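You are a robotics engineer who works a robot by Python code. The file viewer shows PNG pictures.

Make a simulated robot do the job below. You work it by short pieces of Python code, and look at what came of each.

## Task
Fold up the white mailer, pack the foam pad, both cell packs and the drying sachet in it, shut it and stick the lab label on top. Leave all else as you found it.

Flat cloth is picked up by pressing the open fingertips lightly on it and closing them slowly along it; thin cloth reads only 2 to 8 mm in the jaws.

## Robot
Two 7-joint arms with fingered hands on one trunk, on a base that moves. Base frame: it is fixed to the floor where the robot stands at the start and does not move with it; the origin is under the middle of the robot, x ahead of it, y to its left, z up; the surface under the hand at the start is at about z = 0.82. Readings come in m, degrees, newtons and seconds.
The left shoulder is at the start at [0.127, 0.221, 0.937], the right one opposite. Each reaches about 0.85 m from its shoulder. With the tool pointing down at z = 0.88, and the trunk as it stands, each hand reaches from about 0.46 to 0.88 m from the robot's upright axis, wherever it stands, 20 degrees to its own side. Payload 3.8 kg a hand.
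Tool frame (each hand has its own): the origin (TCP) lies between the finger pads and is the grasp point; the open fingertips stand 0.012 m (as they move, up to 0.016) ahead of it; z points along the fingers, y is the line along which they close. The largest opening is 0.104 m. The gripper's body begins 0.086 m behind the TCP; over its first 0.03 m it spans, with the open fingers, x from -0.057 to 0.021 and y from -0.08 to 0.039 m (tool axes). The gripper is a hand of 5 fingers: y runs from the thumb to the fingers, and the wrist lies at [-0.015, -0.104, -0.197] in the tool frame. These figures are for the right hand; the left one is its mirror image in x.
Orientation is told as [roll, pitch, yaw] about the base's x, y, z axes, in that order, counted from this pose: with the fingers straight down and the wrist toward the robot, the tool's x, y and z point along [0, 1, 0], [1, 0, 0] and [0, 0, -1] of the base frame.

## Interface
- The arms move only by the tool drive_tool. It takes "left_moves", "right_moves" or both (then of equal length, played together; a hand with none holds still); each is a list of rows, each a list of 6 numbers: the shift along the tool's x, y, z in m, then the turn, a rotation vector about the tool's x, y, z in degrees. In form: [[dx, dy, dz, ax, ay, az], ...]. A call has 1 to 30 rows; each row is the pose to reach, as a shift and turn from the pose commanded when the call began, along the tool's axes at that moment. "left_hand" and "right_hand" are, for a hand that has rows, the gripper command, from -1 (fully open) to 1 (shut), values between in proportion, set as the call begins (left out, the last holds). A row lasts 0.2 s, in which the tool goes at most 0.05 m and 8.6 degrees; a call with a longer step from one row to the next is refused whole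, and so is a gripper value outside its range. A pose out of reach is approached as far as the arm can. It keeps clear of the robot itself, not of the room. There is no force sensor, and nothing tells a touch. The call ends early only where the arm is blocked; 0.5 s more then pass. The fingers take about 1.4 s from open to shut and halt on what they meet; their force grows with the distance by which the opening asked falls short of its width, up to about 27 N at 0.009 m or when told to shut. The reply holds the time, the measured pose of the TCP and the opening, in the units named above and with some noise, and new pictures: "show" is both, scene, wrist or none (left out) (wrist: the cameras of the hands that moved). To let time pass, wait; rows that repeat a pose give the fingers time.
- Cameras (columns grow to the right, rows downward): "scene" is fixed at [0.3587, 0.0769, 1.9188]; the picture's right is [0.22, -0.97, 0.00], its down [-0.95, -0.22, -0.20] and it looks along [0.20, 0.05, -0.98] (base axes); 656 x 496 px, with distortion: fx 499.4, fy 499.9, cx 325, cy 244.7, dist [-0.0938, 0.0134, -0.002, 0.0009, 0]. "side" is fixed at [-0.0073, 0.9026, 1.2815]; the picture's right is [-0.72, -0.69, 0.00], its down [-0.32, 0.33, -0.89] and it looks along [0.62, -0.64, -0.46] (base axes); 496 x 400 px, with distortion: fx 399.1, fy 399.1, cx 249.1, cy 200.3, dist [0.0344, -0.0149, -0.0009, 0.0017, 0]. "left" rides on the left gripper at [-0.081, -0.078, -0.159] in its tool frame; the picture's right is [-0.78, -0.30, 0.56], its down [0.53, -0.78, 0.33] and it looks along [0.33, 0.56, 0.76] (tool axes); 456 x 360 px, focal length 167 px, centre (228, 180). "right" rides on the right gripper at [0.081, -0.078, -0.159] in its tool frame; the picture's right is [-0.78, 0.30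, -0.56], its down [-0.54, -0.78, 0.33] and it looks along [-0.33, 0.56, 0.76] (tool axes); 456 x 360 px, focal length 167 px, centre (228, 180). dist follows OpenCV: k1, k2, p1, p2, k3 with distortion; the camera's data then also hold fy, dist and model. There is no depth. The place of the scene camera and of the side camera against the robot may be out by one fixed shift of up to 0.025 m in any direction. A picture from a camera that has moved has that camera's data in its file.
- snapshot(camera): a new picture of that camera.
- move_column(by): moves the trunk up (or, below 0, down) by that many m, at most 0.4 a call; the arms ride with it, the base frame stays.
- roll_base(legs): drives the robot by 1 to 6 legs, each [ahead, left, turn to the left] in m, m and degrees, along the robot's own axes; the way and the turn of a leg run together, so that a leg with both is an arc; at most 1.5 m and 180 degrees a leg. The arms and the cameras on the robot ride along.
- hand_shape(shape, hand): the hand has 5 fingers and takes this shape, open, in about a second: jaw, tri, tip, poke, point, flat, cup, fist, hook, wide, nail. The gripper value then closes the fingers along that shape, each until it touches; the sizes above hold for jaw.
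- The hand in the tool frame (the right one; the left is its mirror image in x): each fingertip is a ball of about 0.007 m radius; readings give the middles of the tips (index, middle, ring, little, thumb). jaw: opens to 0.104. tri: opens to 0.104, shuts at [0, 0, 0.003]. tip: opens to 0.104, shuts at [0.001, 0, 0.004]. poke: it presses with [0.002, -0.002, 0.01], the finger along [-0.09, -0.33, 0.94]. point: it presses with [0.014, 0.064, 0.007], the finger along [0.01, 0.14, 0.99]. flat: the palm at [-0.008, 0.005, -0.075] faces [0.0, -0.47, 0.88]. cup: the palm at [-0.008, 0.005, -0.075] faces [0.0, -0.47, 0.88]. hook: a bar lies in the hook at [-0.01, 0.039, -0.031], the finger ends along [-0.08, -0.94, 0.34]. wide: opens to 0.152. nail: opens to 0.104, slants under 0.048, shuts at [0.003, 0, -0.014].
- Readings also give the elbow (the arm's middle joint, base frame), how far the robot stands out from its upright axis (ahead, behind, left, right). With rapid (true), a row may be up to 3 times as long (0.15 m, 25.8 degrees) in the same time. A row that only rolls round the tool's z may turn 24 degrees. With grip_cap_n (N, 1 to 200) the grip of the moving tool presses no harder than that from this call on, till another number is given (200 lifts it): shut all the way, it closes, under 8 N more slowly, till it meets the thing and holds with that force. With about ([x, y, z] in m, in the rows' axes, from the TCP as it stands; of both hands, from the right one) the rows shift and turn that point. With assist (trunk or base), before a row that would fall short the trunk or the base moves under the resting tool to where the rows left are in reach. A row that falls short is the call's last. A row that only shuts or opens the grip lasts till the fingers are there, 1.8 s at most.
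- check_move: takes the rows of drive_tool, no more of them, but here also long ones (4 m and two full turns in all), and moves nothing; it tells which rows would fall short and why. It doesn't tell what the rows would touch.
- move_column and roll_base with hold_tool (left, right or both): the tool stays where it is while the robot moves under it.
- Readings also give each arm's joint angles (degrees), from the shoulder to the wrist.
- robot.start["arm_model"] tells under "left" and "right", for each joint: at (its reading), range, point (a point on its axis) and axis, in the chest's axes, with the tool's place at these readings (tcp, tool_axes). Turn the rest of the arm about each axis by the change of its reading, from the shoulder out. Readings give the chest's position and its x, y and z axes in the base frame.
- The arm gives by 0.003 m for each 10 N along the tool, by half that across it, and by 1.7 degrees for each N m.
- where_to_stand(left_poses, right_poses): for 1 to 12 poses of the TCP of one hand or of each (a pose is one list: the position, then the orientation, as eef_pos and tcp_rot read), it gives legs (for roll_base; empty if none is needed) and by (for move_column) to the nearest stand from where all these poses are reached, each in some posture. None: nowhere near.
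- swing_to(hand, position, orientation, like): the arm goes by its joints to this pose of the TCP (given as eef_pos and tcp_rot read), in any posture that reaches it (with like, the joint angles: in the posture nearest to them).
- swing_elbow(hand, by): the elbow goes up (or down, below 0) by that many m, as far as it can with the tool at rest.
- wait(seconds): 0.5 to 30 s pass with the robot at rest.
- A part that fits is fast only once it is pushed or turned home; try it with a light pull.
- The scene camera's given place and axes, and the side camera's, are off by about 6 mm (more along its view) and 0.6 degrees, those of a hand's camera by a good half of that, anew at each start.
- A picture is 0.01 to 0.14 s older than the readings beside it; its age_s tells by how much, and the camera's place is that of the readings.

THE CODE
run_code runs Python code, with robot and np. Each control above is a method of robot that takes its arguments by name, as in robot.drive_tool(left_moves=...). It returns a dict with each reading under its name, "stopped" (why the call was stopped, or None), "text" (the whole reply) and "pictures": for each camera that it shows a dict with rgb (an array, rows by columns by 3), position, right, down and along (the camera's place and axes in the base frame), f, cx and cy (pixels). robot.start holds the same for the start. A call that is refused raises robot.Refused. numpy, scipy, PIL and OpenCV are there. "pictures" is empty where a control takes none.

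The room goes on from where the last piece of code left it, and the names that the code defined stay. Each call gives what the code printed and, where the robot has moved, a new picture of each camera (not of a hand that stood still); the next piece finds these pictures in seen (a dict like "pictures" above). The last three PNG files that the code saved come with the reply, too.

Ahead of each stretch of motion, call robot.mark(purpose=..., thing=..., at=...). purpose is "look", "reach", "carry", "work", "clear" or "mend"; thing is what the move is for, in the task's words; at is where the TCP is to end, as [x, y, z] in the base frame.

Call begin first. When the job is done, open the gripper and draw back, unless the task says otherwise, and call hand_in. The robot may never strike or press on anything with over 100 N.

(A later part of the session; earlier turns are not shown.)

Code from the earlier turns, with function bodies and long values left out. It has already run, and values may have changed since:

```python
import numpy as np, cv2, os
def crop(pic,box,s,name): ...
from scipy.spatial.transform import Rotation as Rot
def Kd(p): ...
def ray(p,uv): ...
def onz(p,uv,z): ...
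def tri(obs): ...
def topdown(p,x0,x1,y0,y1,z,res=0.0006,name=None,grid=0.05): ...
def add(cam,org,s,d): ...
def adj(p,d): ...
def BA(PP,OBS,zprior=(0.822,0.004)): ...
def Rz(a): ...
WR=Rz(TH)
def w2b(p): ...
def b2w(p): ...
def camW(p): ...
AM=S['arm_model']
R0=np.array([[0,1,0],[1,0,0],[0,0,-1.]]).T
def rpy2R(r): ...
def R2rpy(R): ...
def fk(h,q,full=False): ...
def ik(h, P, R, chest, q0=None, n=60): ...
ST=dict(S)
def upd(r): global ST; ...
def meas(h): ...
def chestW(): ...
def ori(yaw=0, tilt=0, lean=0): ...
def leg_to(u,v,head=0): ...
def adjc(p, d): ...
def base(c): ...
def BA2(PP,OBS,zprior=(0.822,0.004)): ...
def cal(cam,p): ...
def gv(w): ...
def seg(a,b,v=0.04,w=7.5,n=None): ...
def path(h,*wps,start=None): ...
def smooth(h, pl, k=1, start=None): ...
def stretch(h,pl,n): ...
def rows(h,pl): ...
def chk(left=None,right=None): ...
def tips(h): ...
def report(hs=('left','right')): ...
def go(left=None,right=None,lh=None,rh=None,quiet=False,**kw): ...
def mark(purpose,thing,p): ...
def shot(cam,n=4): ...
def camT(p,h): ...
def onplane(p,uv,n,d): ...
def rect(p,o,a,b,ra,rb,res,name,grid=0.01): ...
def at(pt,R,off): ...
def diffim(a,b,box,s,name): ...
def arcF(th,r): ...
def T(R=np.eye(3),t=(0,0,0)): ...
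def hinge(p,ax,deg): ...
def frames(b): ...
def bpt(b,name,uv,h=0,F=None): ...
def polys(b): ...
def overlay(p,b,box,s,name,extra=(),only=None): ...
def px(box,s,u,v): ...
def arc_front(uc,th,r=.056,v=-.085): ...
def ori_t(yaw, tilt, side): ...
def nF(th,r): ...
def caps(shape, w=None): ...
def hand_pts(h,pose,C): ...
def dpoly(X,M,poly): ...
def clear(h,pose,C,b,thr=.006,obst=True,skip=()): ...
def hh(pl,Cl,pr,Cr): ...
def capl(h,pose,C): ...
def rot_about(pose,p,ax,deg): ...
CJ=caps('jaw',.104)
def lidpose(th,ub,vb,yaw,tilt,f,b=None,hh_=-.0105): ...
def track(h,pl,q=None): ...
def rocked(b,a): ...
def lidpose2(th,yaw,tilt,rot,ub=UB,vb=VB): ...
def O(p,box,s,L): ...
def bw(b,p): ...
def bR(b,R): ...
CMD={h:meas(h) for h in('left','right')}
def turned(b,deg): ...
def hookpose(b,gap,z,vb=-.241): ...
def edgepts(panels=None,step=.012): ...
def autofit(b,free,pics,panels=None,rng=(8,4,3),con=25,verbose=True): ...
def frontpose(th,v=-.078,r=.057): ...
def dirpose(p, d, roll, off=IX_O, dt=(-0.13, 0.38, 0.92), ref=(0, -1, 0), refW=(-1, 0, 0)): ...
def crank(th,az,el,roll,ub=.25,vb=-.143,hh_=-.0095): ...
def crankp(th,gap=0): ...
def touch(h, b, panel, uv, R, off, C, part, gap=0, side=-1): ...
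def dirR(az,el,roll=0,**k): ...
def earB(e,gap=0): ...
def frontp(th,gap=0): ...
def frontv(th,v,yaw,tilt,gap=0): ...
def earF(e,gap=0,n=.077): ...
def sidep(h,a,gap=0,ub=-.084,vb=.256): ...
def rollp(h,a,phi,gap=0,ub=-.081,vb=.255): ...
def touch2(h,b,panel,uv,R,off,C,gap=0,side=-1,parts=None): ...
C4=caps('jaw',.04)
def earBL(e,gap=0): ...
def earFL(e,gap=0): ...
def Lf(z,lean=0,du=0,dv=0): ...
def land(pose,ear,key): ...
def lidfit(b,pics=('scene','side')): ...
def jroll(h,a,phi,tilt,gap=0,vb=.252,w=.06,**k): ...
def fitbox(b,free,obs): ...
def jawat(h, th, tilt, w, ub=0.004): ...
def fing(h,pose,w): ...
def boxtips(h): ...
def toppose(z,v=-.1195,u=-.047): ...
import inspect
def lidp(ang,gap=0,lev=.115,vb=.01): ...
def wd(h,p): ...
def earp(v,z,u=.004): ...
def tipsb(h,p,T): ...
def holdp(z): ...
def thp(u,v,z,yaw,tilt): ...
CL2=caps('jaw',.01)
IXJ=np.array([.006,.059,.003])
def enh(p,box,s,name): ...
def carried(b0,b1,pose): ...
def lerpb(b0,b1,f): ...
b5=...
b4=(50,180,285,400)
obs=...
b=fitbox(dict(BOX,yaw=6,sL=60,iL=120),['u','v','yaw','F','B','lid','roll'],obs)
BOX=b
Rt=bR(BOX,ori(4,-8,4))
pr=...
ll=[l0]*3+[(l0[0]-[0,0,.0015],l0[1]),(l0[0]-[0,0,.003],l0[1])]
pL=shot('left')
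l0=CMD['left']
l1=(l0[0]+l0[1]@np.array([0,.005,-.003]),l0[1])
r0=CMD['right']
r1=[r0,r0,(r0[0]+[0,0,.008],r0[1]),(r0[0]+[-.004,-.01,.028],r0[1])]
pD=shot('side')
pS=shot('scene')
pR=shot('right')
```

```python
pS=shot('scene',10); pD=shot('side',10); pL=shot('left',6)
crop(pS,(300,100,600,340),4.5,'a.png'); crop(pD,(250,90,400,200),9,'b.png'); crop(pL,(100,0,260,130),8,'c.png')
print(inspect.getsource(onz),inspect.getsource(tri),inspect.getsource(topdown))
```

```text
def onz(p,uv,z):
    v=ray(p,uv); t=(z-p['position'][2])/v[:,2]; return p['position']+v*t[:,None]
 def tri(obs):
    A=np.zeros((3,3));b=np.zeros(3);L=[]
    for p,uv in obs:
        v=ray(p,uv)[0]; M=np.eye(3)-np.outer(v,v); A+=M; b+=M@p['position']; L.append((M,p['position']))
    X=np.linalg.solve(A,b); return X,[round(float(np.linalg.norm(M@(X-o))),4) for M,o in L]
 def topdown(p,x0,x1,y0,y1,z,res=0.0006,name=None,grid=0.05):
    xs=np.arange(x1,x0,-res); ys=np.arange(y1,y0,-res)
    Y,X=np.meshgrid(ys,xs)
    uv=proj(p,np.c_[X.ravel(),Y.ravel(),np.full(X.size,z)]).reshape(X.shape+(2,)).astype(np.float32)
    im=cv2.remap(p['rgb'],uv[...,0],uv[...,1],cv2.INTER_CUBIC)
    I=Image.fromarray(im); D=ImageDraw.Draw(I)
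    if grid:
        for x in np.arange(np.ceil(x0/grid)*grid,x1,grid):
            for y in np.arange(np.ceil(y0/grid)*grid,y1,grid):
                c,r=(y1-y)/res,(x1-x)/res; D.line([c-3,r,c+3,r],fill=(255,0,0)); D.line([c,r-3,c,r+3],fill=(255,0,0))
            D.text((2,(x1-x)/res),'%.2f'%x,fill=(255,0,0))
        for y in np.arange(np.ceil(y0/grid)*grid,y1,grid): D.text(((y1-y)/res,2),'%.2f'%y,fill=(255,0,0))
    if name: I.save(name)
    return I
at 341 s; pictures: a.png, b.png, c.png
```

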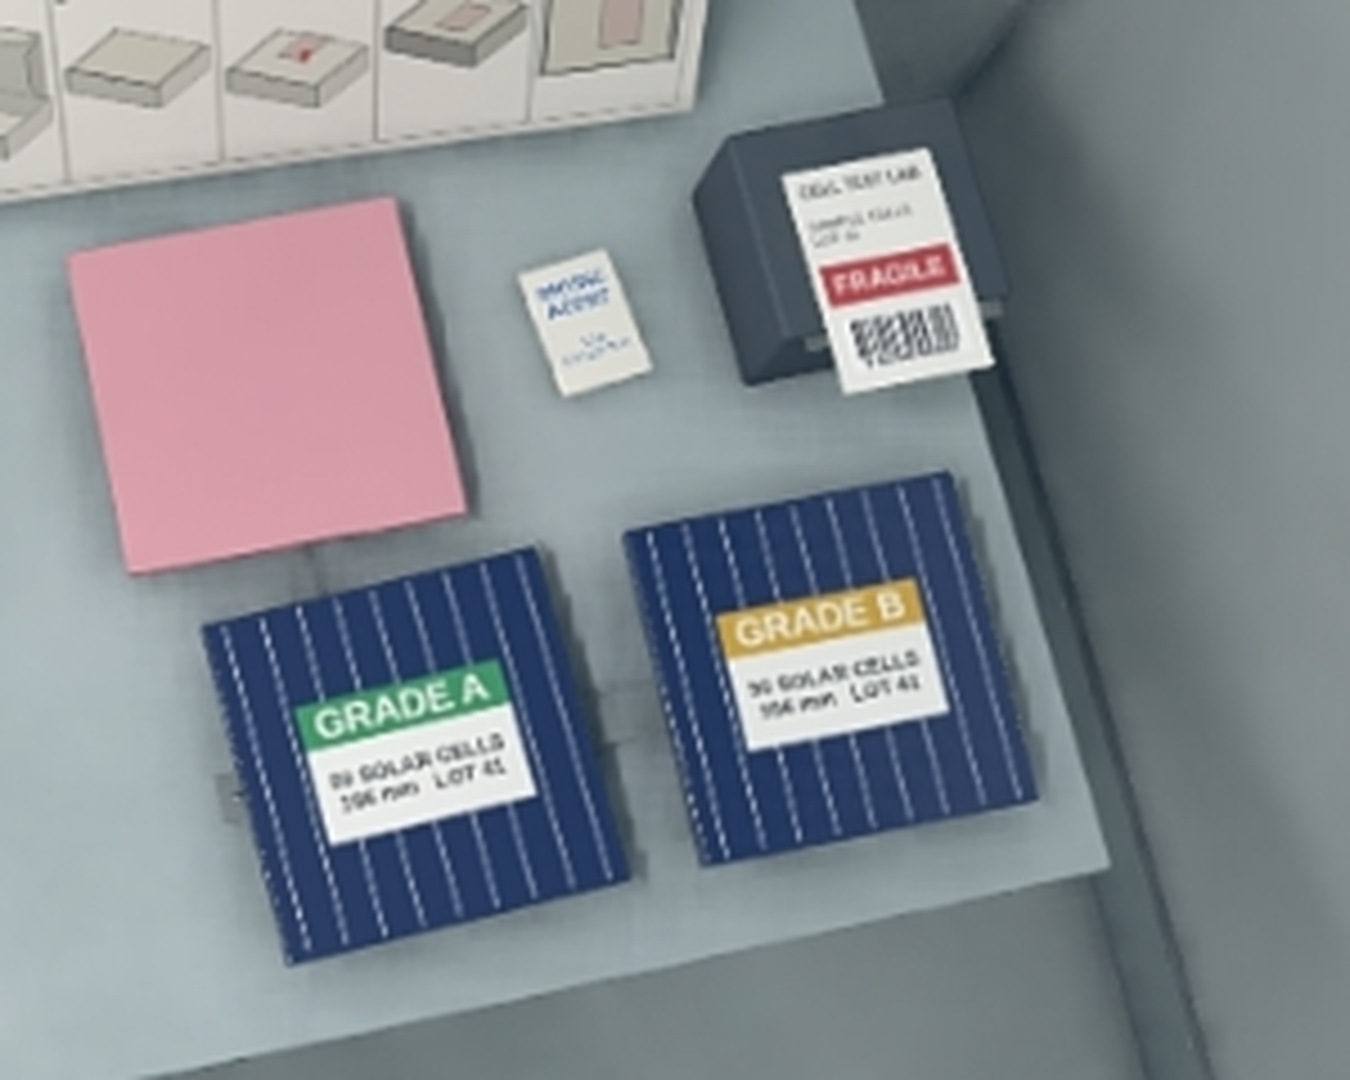

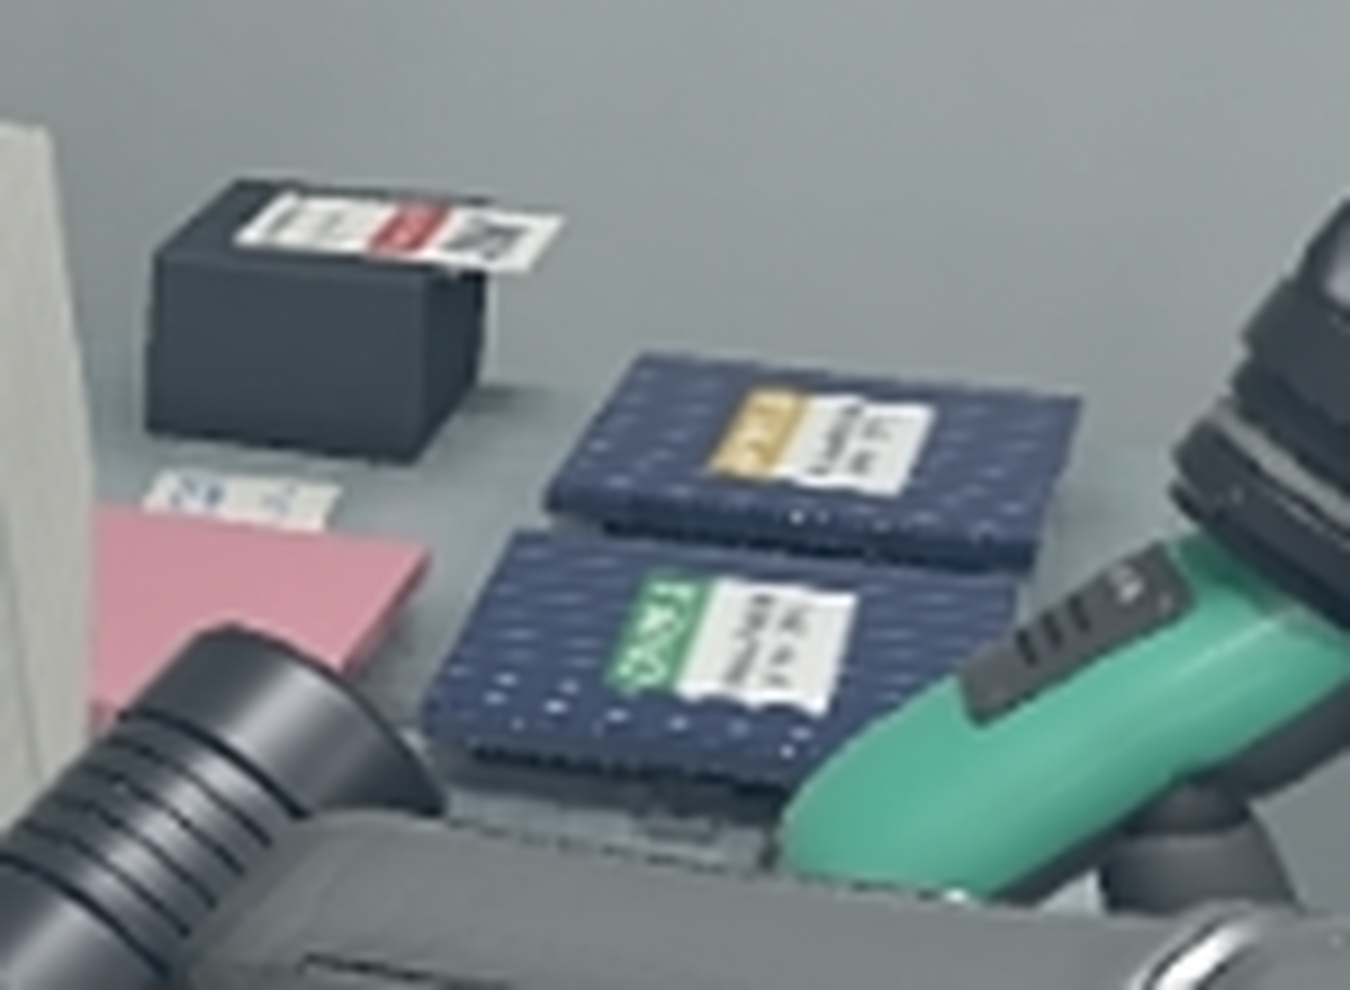

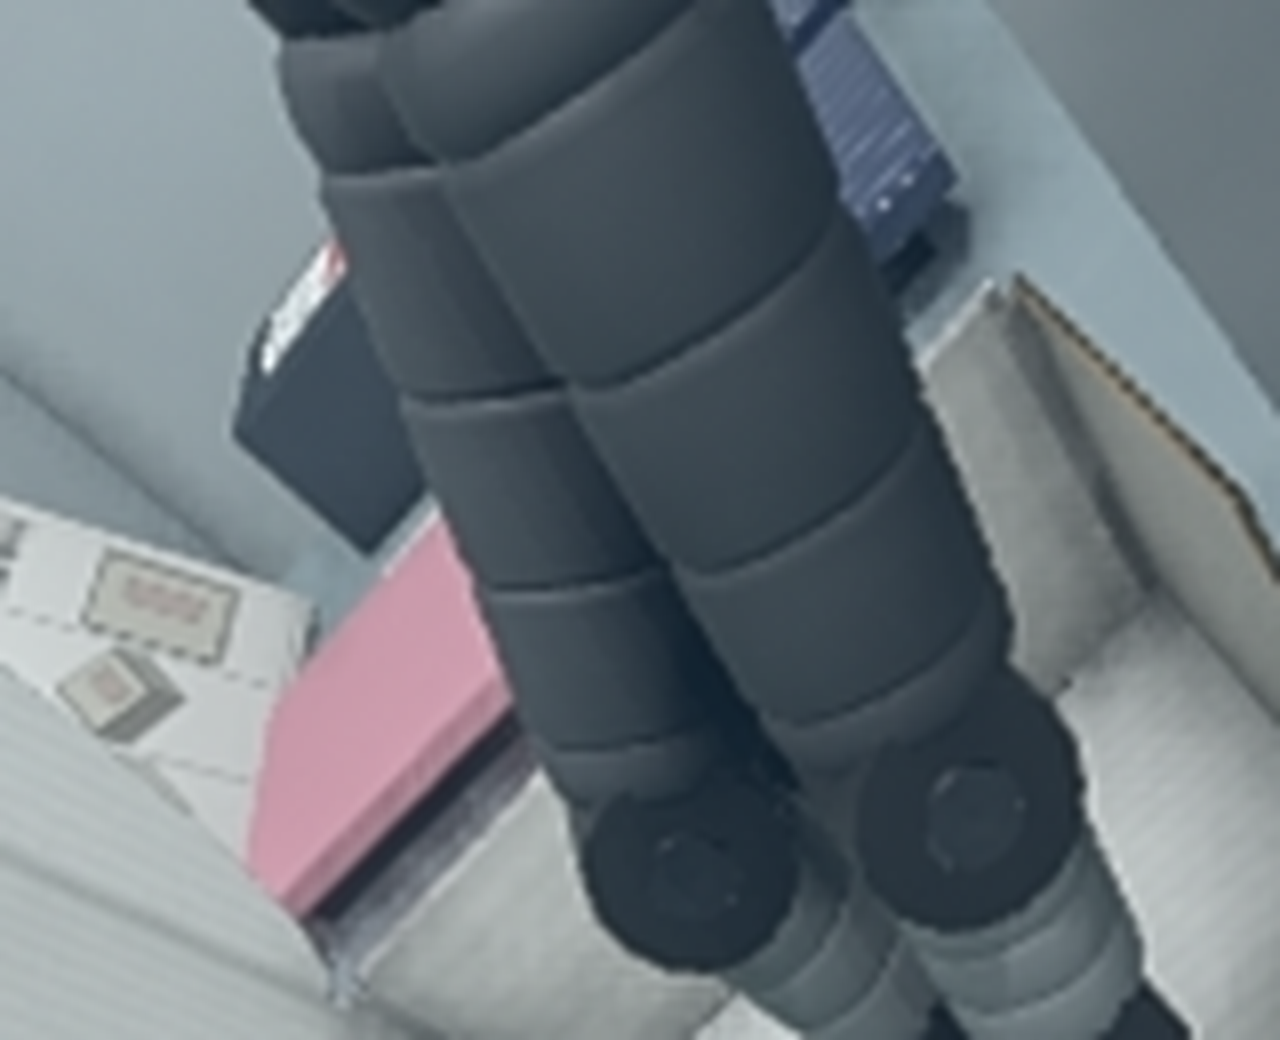

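```python
bA=(300,100,600,340); bB=(250,90,400,200)
P=lambda q:px(bA,4.5,*q); Q=lambda q:px(bB,9,*q)
print('baseboard',onz(pS,[P((1143,1078)),P((1090,885)),P((975,395)),P((950,95))],0).round(3))
print('bench end',onz(pS,[P((1110,866)),P((975,395)),P((858,5)),P((140,1078))],.8197).round(3))
for n,a,c in [('A far-left',(203,627),(425,712)),('A far-right',(535,546),(515,532)),('B far-left',(623,535),(545,490)),('B far-right',(951,470),(642,353)),('B near-right',(1038,800),(1083,398)),('B near-left',(704,866),(1038,548)),('foam near-right',(467,511),(430,545)),
   ('label far-left',(782,177),(237,240)),('label far-right',(931,147),(283,194)),('label near-right',(995,366),(565,216)),('label near-left',(843,394),(523,272)),('disp foot near-left',(746,385),(412,464)),('disp foot far-left',(693,197),(146,430)),('disp top far-left',(727,137),(155,252)),('disp top near-left',(790,335),(425,280)),('sachet far-right',(606,249),(160,470)),('sachet near-right',(653,370),(341,484))]:
    X,r=tri([(pS,P(a)),(pD,Q(c))]); print(n,X.round(4),r)
for n,L,z in [('A',[(203,627),(535,546),(631,879),(290,966)],.849),('B',[(623,535),(951,470),(1038,800),(704,866)],.849),('foam',[(68,257),(395,197),(467,511),(130,573)],.851),('sachet',[(516,271),(606,249),(653,370),(563,397)],.826)]:
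    X=onz(pS,[P(q) for q in L],z); print(n,X[:,:2].round(4).tolist(),np.linalg.norm(X-np.roll(X,1,0),axis=1).round(4))
crop(pS,(380,0,656,496),2.6,'a.png')
```

```text
baseboard [[-0.356 -1.112 -0.   ]
 [-0.186 -1.112  0.   ]
 [ 0.262 -1.137 -0.   ]
 [ 0.55  -1.2    0.   ]]
bench end [[-0.191 -0.752  0.82 ]
 [ 0.058 -0.754  0.82 ]
 [ 0.283 -0.755  0.82 ]
 [-0.191 -0.26   0.82 ]]
A far-left [ 0.0126 -0.3342  0.8481] [0.0005, 0.0005]
A far-right [ 0.0196 -0.5024  0.8478] [0.0001, 0.0001]
B far-left [ 0.0171 -0.5461  0.8487] [0.0009, 0.0009]
B far-right [ 0.0145 -0.7162  0.85  ] [0.0005, 0.0005]
B near-right [-0.154  -0.7117  0.851 ] [0.0003, 0.0003]
B near-left [-0.1512 -0.5438  0.8489] [0.0011, 0.0011]
foam near-right [ 0.0431 -0.4732  0.8502] [0.0001, 0.0001]
label far-left [ 0.165  -0.6555  0.8969] [0.0004, 0.0004]
label far-right [ 0.1673 -0.7343  0.8949] [0.0001, 0.0001]
label near-right [ 0.0511 -0.7314  0.8972] [0.0004, 0.0004]
label near-left [ 0.0522 -0.6549  0.8953] [0.0, 0.0]
disp foot near-left [ 0.0862 -0.6365  0.8215] [0.0001, 0.0001]
disp foot far-left [ 0.1925 -0.6361  0.8229] [0.0011, 0.0011]
disp top far-left [ 0.1917 -0.6352  0.8949] [0.0001, 0.0001]
disp top near-left [ 0.0864 -0.6384  0.8934] [0.0003, 0.0003]
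sachet far-right [ 0.1713 -0.5826  0.8264] [0.0003, 0.0003]
sachet near-right [ 0.1024 -0.5895  0.8268] [0.0002, 0.0002]
A [[0.0129, -0.3341], [0.0195, -0.5021], [-0.1488, -0.5079], [-0.1554, -0.3397]] [0.1683 0.1682 0.1684 0.1683]
B [[0.0161, -0.5461], [0.0152, -0.7167], [-0.1536, -0.7126], [-0.1501, -0.5438]] [0.1662 0.1706 0.1688 0.1688]
foam [[0.2125, -0.3078], [0.2108, -0.4765], [0.043, -0.4731], [0.046, -0.3048]] [0.1666 0.1688 0.1678 0.1683]
sachet [[0.1686, -0.5339], [0.1711, -0.5828], [0.1024, -0.5898], [0.0976, -0.5408]] [0.0713 0.049  0.069  0.0492]
at 341 s; pictures: a.png
```

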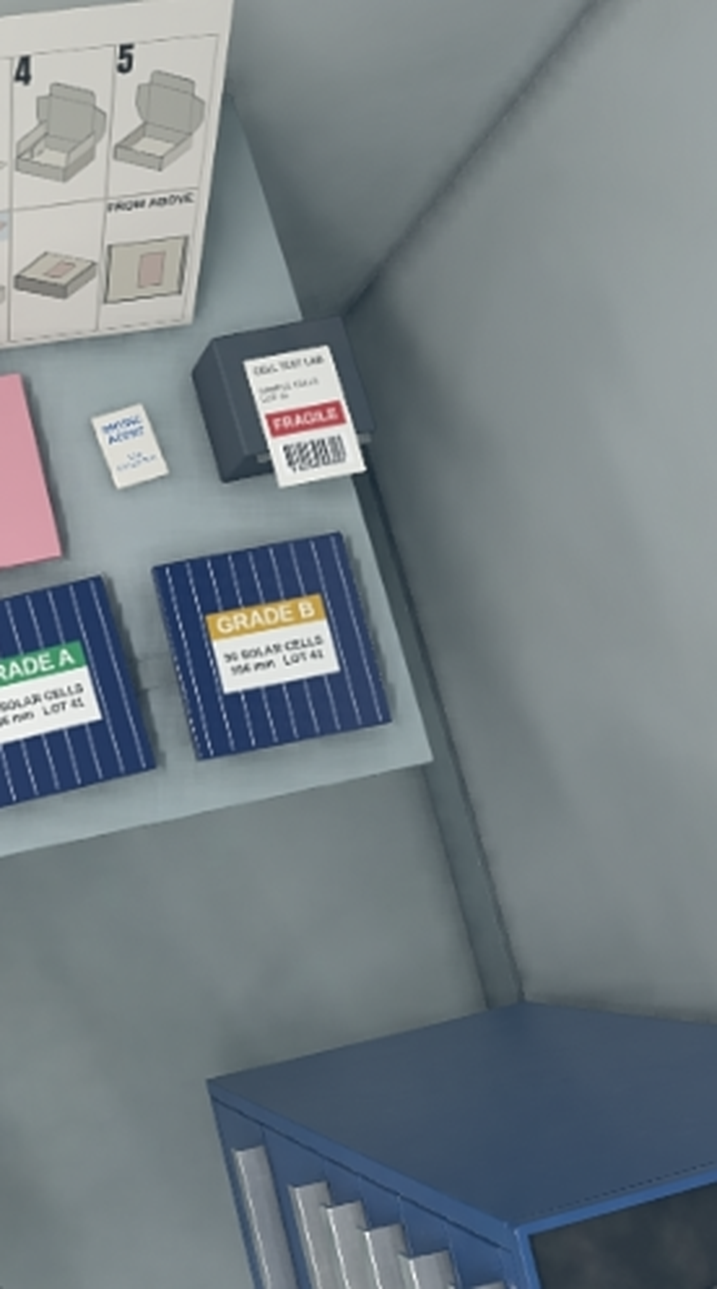

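```python
bC=(380,0,656,496); C=lambda q:px(bC,2.6,*q)
print(onz(pS,[C((207,1080)),C((520,1000))],0).round(3),onz(pS,[C((207,1080)),C((520,1000))],.1).round(3))
for z in(.6,.8,.9,1.0,1.1): print(z,onz(pS,[C((520,1230)),C((717,1165))],z).round(3).tolist())
pL=shot('left'); pD=shot('side')
crop(pD,(330,0,496,400),3,'a.png'); crop(pL,(260,0,456,200),5,'b.png')
for k in('robot x, y, heading','stands out','chest position'): print(k,ST[k])
print(b2w(np.r_[ST['robot x, y, heading'][:2],0]))
```

```text
[[-0.547 -0.683  0.   ]
 [-0.543 -1.165  0.   ]] [[-0.53  -0.66   0.1  ]
 [-0.526 -1.117  0.1  ]]
0.6 [[-0.654, -0.815, 0.6], [-0.646, -1.033, 0.6]]
0.8 [[-0.587, -0.728, 0.8], [-0.58, -0.913, 0.8]]
0.9 [[-0.554, -0.684, 0.9], [-0.547, -0.853, 0.9]]
1.0 [[-0.52, -0.641, 1.0], [-0.514, -0.792, 1.0]]
1.1 [[-0.487, -0.597, 1.1], [-0.481, -0.732, 1.1]]
robot x, y, heading [-0.0472, 0.148, 24.5]
stands out [0.53, 0.365, 0.502, 0.354]
chest position [-0.0584, 0.1441, 1.233]
[-0.53865524 -0.00948835  0.        ]
at 343 s; pictures: a.png, b.png
```

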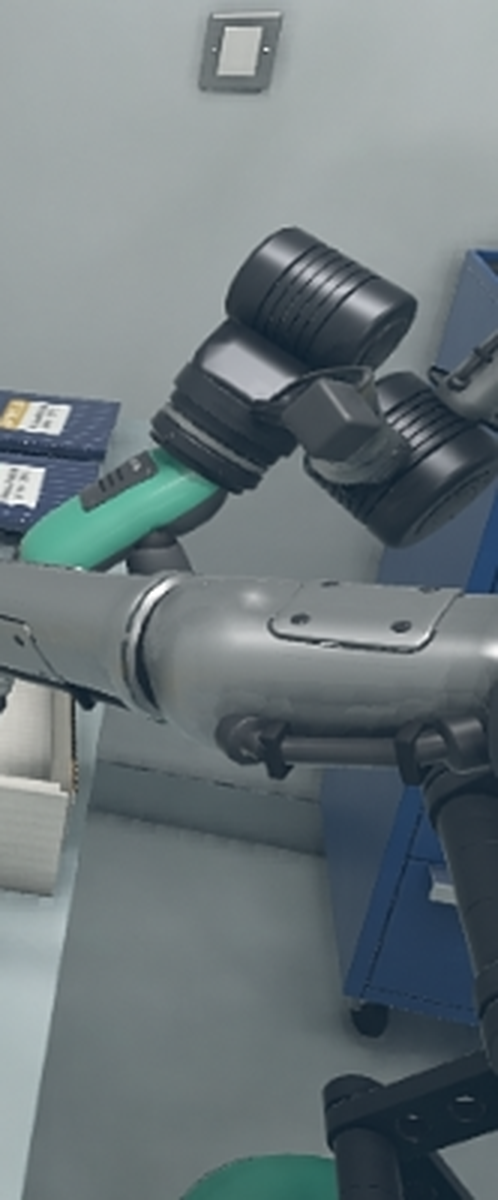

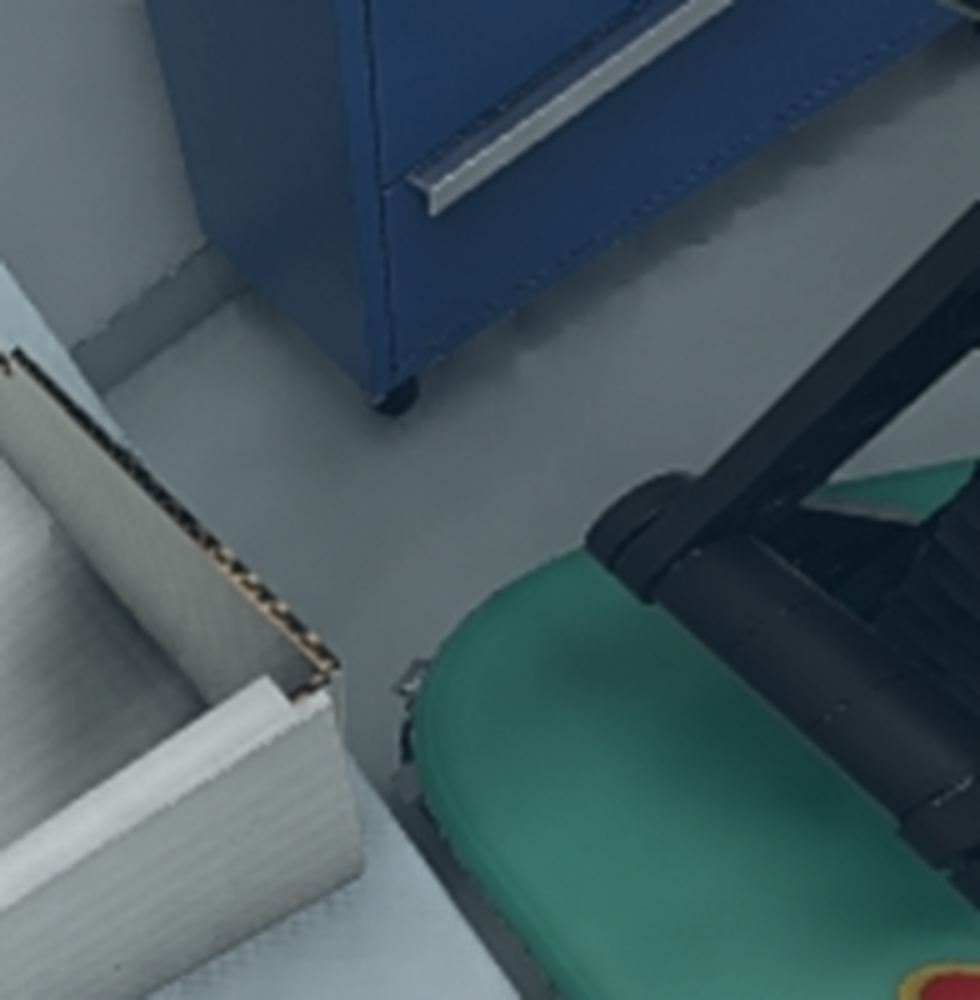

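```python
print(AM['left']['range'],AM['right']['range']); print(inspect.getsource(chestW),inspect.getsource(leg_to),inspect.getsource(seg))
TF=np.array([(.012,.096,-.024),(-.011,.107,-.0205),(-.032,.096,-.022),(-.056,.075,-.035),(.04,.057,-.047)])
def padR(h,yaw=0,tau=9,TF=TF):
    # flat hand as a paddle: ring->middle tip line along +u, fingers down, tips leading inward by tau
    s=1 if h=='left' else -1; M=np.array([-s,1,1.]); e=(TF[1]-TF[2])*M; e/=np.linalg.norm(e)
    d=np.array([0,.825,.565]); d=d-e*(e@d); d/=np.linalg.norm(d); A=np.c_[e,d,np.cross(e,d)]
    dW=np.array([0,-s*np.sin(np.radians(tau)),-np.cos(np.radians(tau))]); eW=np.array([1.,0,0]); B=np.c_[eW,dW,np.cross(eW,dW)]
    return Rz(np.radians(yaw))@B@A.T
def padp(h,c,yaw,half,tau=9,TF=TF):
    s=1 if h=='left' else -1; M=np.array([-s,1,1.]); R=padR(h,yaw,tau,TF)
    return at(np.asarray(c,float)+Rz(np.radians(yaw))@[0,s*half,0],R,(TF[1]+TF[2])/2*M)
for h in('left','right'):
    p=padp(h,(0,0,0),0,.091); M=np.array([-1 if h=='left' else 1,1,1.])
    print(h,(p[0]+(TF*M)@p[1].T).round(3).tolist(),'wrist',(p[0]+p[1]@(np.array([-.015,-.104,-.197])*M)).round(3),'cam',(p[0]+p[1]@(np.array([.081,-.078,-.159])*M)).round(3))
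cp,cR=chestW()
for dv,du,dz in((-.2,0,0),(-.2,.03,-.06),(-.24,.03,-.03),(-.24,.04,.03)):
    print('stand',dv,du,dz)
    for n,c,y in(('foam',(.128,-.39,.845),0),('A',(-.068,-.421,.837),2),('B',(-.068,-.63,.837),-1),('B up',(-.068,-.63,.92),-1),('box',(-.066,.01,.83),6.6),('box up',(-.066,.01,.92),6.6)):
        o=[]
        for h in('left','right'):
            p=padp(h,c,y,.091); best=None
            for q0 in([40,35,-20,90,60,-40,30],[40,35,-60,90,0,-70,0],[40,35,-60,90,0,-70,120],[40,35,-60,90,0,-70,-120],[70,60,-90,90,-70,50,120],[70,60,-90,90,-70,50,-100]):
                q,e,m,el=ik(h,p[0],p[1],(cp+[du,dv,dz],cR),q0)
                if best is None or (e<.003,m)>(best[1]<.003,best[2]): best=(q,e,m,el)
            o.append((best[0].round().astype(int).tolist(),round(best[1],3),round(best[2]),best[3].round(2).tolist()))
        print(' ',n,o)
```

```text
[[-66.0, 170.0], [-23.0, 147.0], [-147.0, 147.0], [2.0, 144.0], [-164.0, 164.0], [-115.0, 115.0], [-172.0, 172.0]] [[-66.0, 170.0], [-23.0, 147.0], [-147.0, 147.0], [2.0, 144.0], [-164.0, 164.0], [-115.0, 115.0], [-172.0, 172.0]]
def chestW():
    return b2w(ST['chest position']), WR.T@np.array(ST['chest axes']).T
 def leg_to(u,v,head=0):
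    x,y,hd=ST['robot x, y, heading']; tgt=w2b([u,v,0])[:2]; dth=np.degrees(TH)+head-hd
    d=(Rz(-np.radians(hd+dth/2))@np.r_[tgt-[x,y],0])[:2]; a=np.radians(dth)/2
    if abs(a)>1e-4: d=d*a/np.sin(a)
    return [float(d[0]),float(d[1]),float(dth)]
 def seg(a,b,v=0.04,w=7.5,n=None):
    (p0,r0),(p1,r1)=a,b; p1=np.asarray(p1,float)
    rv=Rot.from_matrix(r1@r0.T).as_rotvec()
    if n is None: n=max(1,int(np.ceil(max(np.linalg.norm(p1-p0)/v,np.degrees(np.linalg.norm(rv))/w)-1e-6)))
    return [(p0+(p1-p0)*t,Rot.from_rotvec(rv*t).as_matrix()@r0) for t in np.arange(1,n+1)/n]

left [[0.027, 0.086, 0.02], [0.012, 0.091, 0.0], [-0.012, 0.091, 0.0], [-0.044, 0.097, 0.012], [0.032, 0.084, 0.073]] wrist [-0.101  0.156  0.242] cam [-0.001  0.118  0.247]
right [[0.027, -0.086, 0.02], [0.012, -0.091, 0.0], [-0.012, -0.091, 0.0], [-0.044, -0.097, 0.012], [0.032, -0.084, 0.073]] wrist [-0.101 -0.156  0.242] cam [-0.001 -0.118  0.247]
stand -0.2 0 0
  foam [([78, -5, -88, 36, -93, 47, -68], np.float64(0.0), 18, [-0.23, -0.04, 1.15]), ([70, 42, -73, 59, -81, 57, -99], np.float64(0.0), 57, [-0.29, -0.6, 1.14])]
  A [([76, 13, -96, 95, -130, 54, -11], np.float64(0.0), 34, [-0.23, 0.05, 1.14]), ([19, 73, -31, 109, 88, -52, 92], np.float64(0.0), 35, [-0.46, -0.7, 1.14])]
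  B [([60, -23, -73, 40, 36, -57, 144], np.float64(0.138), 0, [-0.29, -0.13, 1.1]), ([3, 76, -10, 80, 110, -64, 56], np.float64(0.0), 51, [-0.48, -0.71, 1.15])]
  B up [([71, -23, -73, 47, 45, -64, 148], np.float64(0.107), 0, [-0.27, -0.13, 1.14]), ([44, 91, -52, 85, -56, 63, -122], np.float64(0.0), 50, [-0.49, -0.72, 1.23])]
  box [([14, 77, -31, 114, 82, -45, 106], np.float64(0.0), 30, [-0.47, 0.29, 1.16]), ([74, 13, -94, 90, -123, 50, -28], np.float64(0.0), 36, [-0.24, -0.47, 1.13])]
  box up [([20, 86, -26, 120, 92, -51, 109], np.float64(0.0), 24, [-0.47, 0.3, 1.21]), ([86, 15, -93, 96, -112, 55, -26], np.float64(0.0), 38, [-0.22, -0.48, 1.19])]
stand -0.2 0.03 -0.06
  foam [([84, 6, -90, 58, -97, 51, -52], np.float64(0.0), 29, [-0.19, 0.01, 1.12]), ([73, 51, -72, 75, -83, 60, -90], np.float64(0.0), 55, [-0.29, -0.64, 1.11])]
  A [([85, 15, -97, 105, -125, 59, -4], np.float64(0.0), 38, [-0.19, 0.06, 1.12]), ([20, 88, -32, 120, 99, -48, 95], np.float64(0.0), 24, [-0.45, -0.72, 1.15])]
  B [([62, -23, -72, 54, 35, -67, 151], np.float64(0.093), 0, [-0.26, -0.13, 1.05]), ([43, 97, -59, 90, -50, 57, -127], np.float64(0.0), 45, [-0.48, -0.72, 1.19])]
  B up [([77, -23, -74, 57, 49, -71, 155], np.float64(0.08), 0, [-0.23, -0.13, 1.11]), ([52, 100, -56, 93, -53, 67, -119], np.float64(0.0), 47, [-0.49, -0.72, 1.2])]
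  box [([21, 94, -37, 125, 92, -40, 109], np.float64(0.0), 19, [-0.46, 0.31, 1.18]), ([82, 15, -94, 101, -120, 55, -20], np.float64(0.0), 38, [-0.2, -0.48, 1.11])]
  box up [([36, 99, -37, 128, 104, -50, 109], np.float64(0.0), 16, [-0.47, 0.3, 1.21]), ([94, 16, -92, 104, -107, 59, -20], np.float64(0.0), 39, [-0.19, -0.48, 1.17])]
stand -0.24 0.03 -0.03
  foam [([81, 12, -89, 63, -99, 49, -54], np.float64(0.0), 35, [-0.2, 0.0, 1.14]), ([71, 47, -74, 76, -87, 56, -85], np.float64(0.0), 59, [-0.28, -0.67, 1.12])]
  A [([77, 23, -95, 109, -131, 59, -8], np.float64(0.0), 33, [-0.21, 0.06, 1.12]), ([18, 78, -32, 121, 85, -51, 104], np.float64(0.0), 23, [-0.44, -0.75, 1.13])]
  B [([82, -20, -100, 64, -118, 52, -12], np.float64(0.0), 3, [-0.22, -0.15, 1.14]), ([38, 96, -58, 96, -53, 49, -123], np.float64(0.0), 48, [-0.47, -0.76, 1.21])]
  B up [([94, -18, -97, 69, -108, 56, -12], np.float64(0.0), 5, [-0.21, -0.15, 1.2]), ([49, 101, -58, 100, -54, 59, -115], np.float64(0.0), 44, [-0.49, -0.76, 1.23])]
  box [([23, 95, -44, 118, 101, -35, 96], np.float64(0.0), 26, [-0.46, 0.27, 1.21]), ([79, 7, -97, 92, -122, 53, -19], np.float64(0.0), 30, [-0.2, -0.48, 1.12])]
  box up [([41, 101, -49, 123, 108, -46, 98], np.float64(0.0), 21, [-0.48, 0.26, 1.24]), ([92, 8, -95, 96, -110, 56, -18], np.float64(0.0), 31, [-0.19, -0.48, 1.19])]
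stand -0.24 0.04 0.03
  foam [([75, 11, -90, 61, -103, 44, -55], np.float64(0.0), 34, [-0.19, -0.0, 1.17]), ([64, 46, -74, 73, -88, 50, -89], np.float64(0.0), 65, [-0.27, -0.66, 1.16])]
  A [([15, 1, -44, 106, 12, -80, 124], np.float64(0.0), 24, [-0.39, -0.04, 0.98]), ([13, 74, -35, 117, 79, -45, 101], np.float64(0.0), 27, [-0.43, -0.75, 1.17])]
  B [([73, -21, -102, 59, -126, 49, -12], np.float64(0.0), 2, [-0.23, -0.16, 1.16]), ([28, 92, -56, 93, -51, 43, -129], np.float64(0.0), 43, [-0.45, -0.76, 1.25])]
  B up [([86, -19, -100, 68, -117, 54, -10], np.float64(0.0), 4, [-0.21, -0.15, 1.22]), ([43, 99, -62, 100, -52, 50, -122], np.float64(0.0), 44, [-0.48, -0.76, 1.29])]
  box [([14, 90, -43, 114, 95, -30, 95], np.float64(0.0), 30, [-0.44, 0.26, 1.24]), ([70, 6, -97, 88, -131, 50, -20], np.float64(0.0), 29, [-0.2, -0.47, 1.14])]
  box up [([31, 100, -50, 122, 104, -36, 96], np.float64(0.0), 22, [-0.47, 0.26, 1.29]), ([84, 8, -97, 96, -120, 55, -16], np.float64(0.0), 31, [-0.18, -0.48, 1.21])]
at 343 s; pictures: none, as the robot has not moved
```

```python
def pose6(p):
    return [float(x) for x in np.r_[w2b(p[0]),Rot.from_matrix(WR@p[1]@R0.T).as_euler('xyz',degrees=True)]]
print(pose6(meas('left')),ST['left_eef_pos'],ST['left_tcp_rot'])
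T=[((.128,-.39,.845),0),((-.068,-.421,.837),2),((-.068,-.63,.837),-1),((-.068,-.63,.92),-1),((-.066,.01,.83),6.6),((-.066,.01,.92),6.6)]
r=robot.where_to_stand(left_poses=[pose6(padp('left',c,y,.091)) for c,y in T],right_poses=[pose6(padp('right',c,y,.091)) for c,y in T]); print(r)
def ikpath(h,L,chest,q0):
    out=[];q=q0
    for p in L:
        q,e,m,el=ik(h,p[0],p[1],chest,q,30); out.append((q.round().astype(int).tolist(),round(float(e),3),round(m),el.round(2).tolist()))
    return out
for du,dv,dz in((.02,-.29,0),(.0,-.29,-.03)):
  print(du,dv,dz)
  for h,q0 in(('left',[76,13,-96,95,-130,54,-11]),('left',[15,1,-44,106,12,-80,124]),('right',[38,96,-58,96,-53,49,-123]),('right',[18,78,-32,121,85,-51,104])):
    L=[padp(h,(-.068,v,.92),0,.091) for v in np.linspace(-.63,.01,6)]
    if h=='left': L=[padp(h,(-.068,-.42,.92),0,.091)]+L
    print(h); [print('   ',o) for o in ikpath(h,L,(cp+[du,dv,dz],cR),q0)]
```

```text
[0.3168, 0.4721, 0.8589, 0.2000000000000003, -0.09999999999999377, -58.7] [0.3168, 0.4721, 0.8589] [0.2, -0.1, -58.7]
{'stopped': None, 'text': 'legs: [[0.0, -0.3, 0.0]]\nby: -0.2', 'legs': [[0.0, -0.3, 0.0]], 'by': -0.2, 'pictures': {}}
0.02 -0.29 0
left
    ([81, 34, -90, 117, -121, 60, -17], 0.0, 27, [-0.24, 0.06, 1.18])
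    ([90, -8, -98, 80, -115, 56, -9], 0.0, 15, [-0.21, -0.15, 1.21])
    ([88, 17, -96, 105, -119, 58, -9], 0.0, 39, [-0.2, -0.02, 1.2])
    ([79, 43, -87, 121, -119, 59, -23], 0.0, 23, [-0.26, 0.1, 1.17])
    ([67, 67, -74, 128, -108, 56, -45], 0.0, 16, [-0.36, 0.18, 1.17])
    ([53, 86, -61, 123, -87, 50, -73], 0.0, 21, [-0.44, 0.21, 1.21])
    ([44, 97, -55, 109, -63, 51, -104], 0.0, 35, [-0.48, 0.22, 1.25])
left
    ([32, 11, -41, 117, 32, -93, 131], 0.0, 22, [-0.33, -0.04, 0.99])
    ([48, -17, -58, 80, 23, -82, 143], 0.0, 6, [-0.29, -0.19, 1.05])
    ([39, 2, -51, 105, 28, -90, 137], 0.0, 25, [-0.31, -0.09, 1.0])
    ([33, 23, -41, 121, 41, -90, 132], 0.0, 23, [-0.33, 0.02, 1.0])
    ([27, 49, -29, 128, 61, -78, 125], 0.0, 16, [-0.39, 0.13, 1.06])
    ([10, 77, -13, 123, 87, -60, 107], 0.0, 21, [-0.45, 0.21, 1.16])
    ([30, 98, -42, 109, 120, -49, 74], 0.0, 35, [-0.48, 0.21, 1.26])
right
    ([37, 97, -49, 105, -59, 52, -109], 0.0, 39, [-0.48, -0.81, 1.25])
    ([34, 87, -41, 121, -83, 51, -79], 0.0, 23, [-0.46, -0.81, 1.21])
    ([50, 67, -55, 127, -107, 60, -51], 0.0, 17, [-0.38, -0.78, 1.15])
    ([68, 46, -76, 123, -120, 64, -29], 0.0, 21, [-0.29, -0.71, 1.14])
    ([83, 21, -91, 109, -121, 61, -13], 0.0, 35, [-0.21, -0.6, 1.18])
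    ([90, -4, -98, 85, -116, 56, -8], 0.0, 19, [-0.2, -0.47, 1.21])
right
    ([32, 98, -45, 105, 122, -51, 70], 0.0, 39, [-0.48, -0.81, 1.26])
    ([29, 87, -36, 121, 97, -51, 101], 0.0, 23, [-0.46, -0.81, 1.21])
    ([35, 61, -39, 127, 69, -68, 126], 0.0, 17, [-0.39, -0.77, 1.11])
    ([38, 32, -45, 123, 48, -84, 136], 0.0, 21, [-0.33, -0.66, 1.03])
    ([40, 7, -51, 109, 31, -90, 138], 0.0, 25, [-0.3, -0.53, 1.01])
    ([47, -14, -58, 85, 24, -84, 142], 0.0, 9, [-0.29, -0.43, 1.04])
0.0 -0.29 -0.03
left
    ([86, 33, -89, 113, -114, 60, -21], 0.0, 31, [-0.25, 0.06, 1.17])
    ([93, -9, -96, 76, -109, 56, -13], 0.0, 14, [-0.23, -0.15, 1.2])
    ([92, 17, -94, 102, -113, 58, -13], 0.0, 40, [-0.22, -0.02, 1.19])
    ([84, 42, -87, 118, -112, 60, -26], 0.0, 26, [-0.27, 0.09, 1.16])
    ([73, 65, -75, 124, -102, 59, -47], 0.0, 20, [-0.37, 0.17, 1.16])
    ([60, 83, -62, 120, -84, 56, -73], 0.0, 24, [-0.45, 0.21, 1.18])
    ([49, 93, -53, 106, -65, 58, -101], 0.0, 38, [-0.49, 0.22, 1.21])
left
    ([40, 12, -42, 113, 38, -94, 133], 0.0, 21, [-0.32, -0.04, 0.98])
    ([57, -16, -60, 76, 32, -82, 145], 0.0, 7, [-0.28, -0.19, 1.05])
    ([49, 4, -53, 102, 36, -89, 141], 0.0, 26, [-0.29, -0.08, 1.01])
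    ([44, 26, -45, 118, 48, -88, 136], 0.0, 26, [-0.32, 0.03, 1.01])
    ([39, 52, -36, 124, 67, -77, 127], 0.0, 20, [-0.38, 0.14, 1.06])
    ([27, 76, -25, 120, 90, -64, 107], 0.0, 24, [-0.45, 0.2, 1.14])
    ([26, 95, -32, 106, 117, -56, 78], 0.0, 38, [-0.49, 0.21, 1.22])
right
    ([39, 93, -43, 102, -62, 59, -105], 0.0, 42, [-0.49, -0.81, 1.21])
    ([41, 83, -41, 118, -83, 58, -78], 0.0, 26, [-0.46, -0.81, 1.17])
    ([58, 66, -58, 124, -102, 63, -52], 0.0, 20, [-0.39, -0.78, 1.13])
    ([75, 45, -78, 120, -113, 64, -31], 0.0, 24, [-0.29, -0.71, 1.14])
    ([88, 21, -91, 106, -115, 61, -16], 0.0, 38, [-0.23, -0.6, 1.17])
    ([93, -4, -96, 82, -110, 56, -13], 0.0, 19, [-0.22, -0.47, 1.2])
right
    ([28, 94, -33, 102, 119, -58, 74], 0.0, 42, [-0.49, -0.81, 1.22])
    ([29, 81, -28, 118, 95, -61, 103], 0.0, 26, [-0.46, -0.81, 1.16])
    ([42, 59, -40, 124, 73, -72, 125], 0.0, 20, [-0.39, -0.76, 1.09])
    ([48, 34, -49, 120, 55, -83, 138], 0.0, 24, [-0.32, -0.66, 1.03])
    ([50, 9, -54, 106, 40, -88, 142], 0.0, 27, [-0.29, -0.54, 1.01])
    ([56, -12, -60, 82, 33, -83, 145], 0.0, 11, [-0.28, -0.43, 1.04])
at 345 s; pictures: scene, side
```

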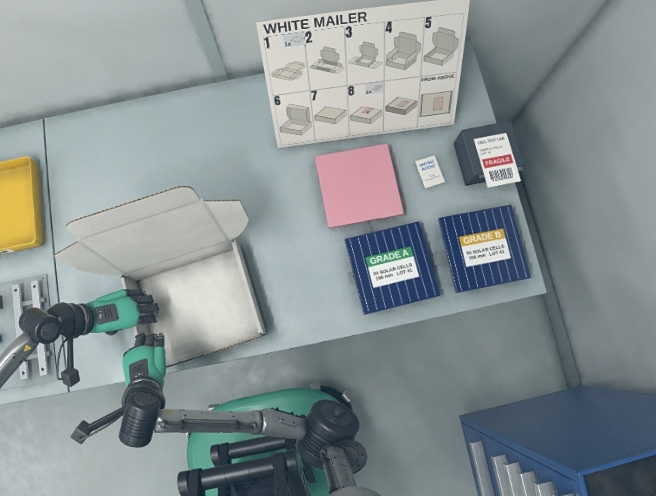

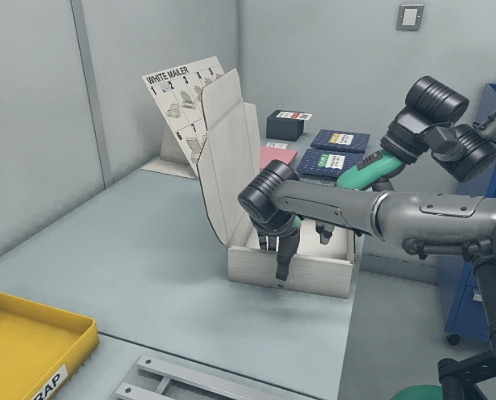

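```python
def wts(T):
    r=robot.where_to_stand(left_poses=[pose6(padp('left',c,y,.091)) for c,y in T],right_poses=[pose6(padp('right',c,y,.091)) for c,y in T]); return r['text'].replace('\n',' ')
Tf=[((.128,-.39,.845),0),((.128,-.39,.90),0)]; TA=[((-.068,-.421,.837),2),((-.068,-.421,.92),2)]; TB=[((-.068,-.63,.837),-1),((-.068,-.63,.92),-1)]; Tb=[((-.066,.01,.83),6.6),((-.066,.01,.92),6.6)]
for n,T in(('foam',Tf),('A',TA),('B',TB),('box',Tb),('foam+A+box',Tf+TA+Tb),('B+A',TA+TB)): print(n,wts(T))
for v in(-.2,-.25,-.3,-.35): print(v,wts([((-.068,v,.837),0),((-.068,v,.92),0)]))
```

```text
foam legs: [[0.15, -0.15, 0.0]] by: -0.1
A legs: [[0.0, -0.15, 0.0]] by: 0.0
B legs: [[0.075, -0.3, 0.0]] by: 0.0
box legs: [] by: -0.1
foam+A+box legs: [[0.075, -0.225, 0.0]] by: -0.1
B+A legs: [[0.0, -0.3, 0.0]] by: -0.1
-0.2 legs: [] by: 0.0
-0.25 legs: [] by: 0.0
-0.3 legs: [] by: -0.1
-0.35 legs: [[0.0, -0.075, 0.0]] by: 0.0
at 348 s; pictures: scene, side
```

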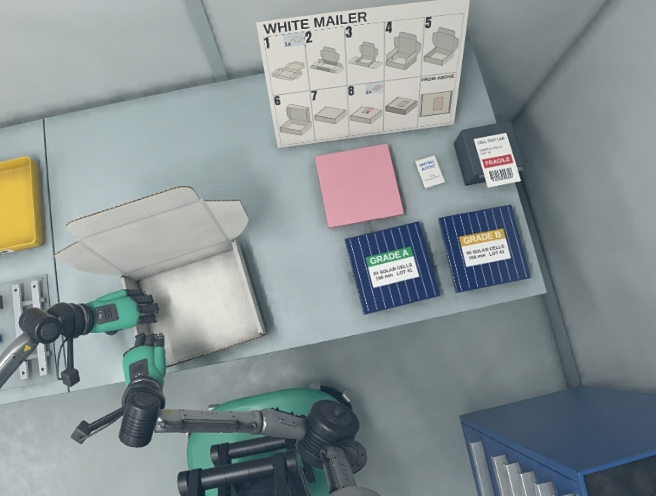

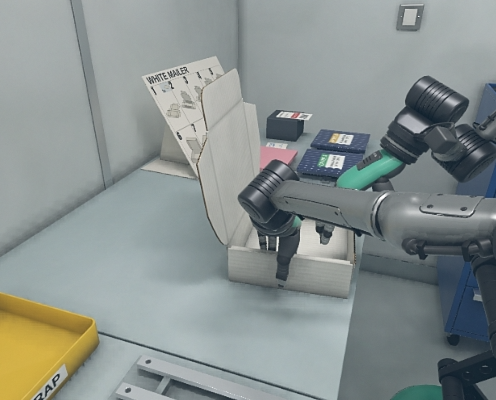

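```python
BOX=dict(BOX,sL=90,iL=90,roll=0)
def WRI(h): return np.array([-.015*(1 if h=='right' else -1),-.104,-.197])
def segw(h,a,b,v=.04,w=8.,off=None):
    off=WRI(h) if off is None else np.asarray(off,float)
    wa,wb=a[0]+a[1]@off,b[0]+b[1]@off; rv=Rot.from_matrix(b[1]@a[1].T).as_rotvec()
    for n in range(1,60):
        L=[at(wa+(wb-wa)*t,Rot.from_rotvec(rv*t).as_matrix()@a[1],off) for t in np.arange(0,n+1)/n]
        if np.degrees(np.linalg.norm(rv))/n<=w and max(np.linalg.norm(L[i+1][0]-L[i][0]) for i in range(n))<=v: return L[1:]
l0,r0=CMD['left'],CMD['right']
rdyL=padp('left',(-.10,-.15,.945),0,.15); rdyR=padp('right',(-.10,-.15,.945),0,.15)
up=(l0[0]+[-.003,0,.065],l0[1])
l=smooth('left',path('left',(up[0],up[1],.025,8))+segw('left',up,rdyL),1)
r=smooth('right',segw('right',r0,(r0[0]+[-.005,-.06,.02],r0[1]),.03)+segw('right',(r0[0]+[-.005,-.06,.02],r0[1]),rdyR),1)
print(len(l),len(r))
for i in range(max(len(l),len(r))):
    a=l[min(i,len(l)-1)]; c=r[min(i,len(r)-1)]; print(i,a[0].round(3),clear('left',a,C4,BOX,.015),c[0].round(3),clear('right',c,CJ,BOX,.015),hh(a,C4,c,CJ))
print(robot.check_move(left_moves=rows('left',l))['text'],robot.check_move(right_moves=rows('right',r))['text'])
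print(ikpath('left',l[::3]+l[-1:],chestW(),ST['left_joint angles'])); print(ikpath('right',r[::3]+r[-1:],chestW(),ST['right_joint angles']))
```

```text
23 15
Traceback (most recent call last):
  File "code195", line 16, in <module>
    a=l[min(i,len(l)-1)]; c=r[min(i,len(r)-1)]; print(i,a[0].round(3),clear('left',a,C4,BOX,.015),c[0].round(3),clear('right',c,CJ,BOX,.015),hh(a,C4,c,CJ))
                                                                      ~~~~~^^^^^^^^^^^^^^^^^^^^^^
  File "code33", line 44, in clear
    X,r,N=hand_pts(h,pose,C); F=frames(b); out={}
                                ~~~~~~^^^
TypeError: 'list' object is not callable
at 348 s; pictures: none, as the robot has not moved
```

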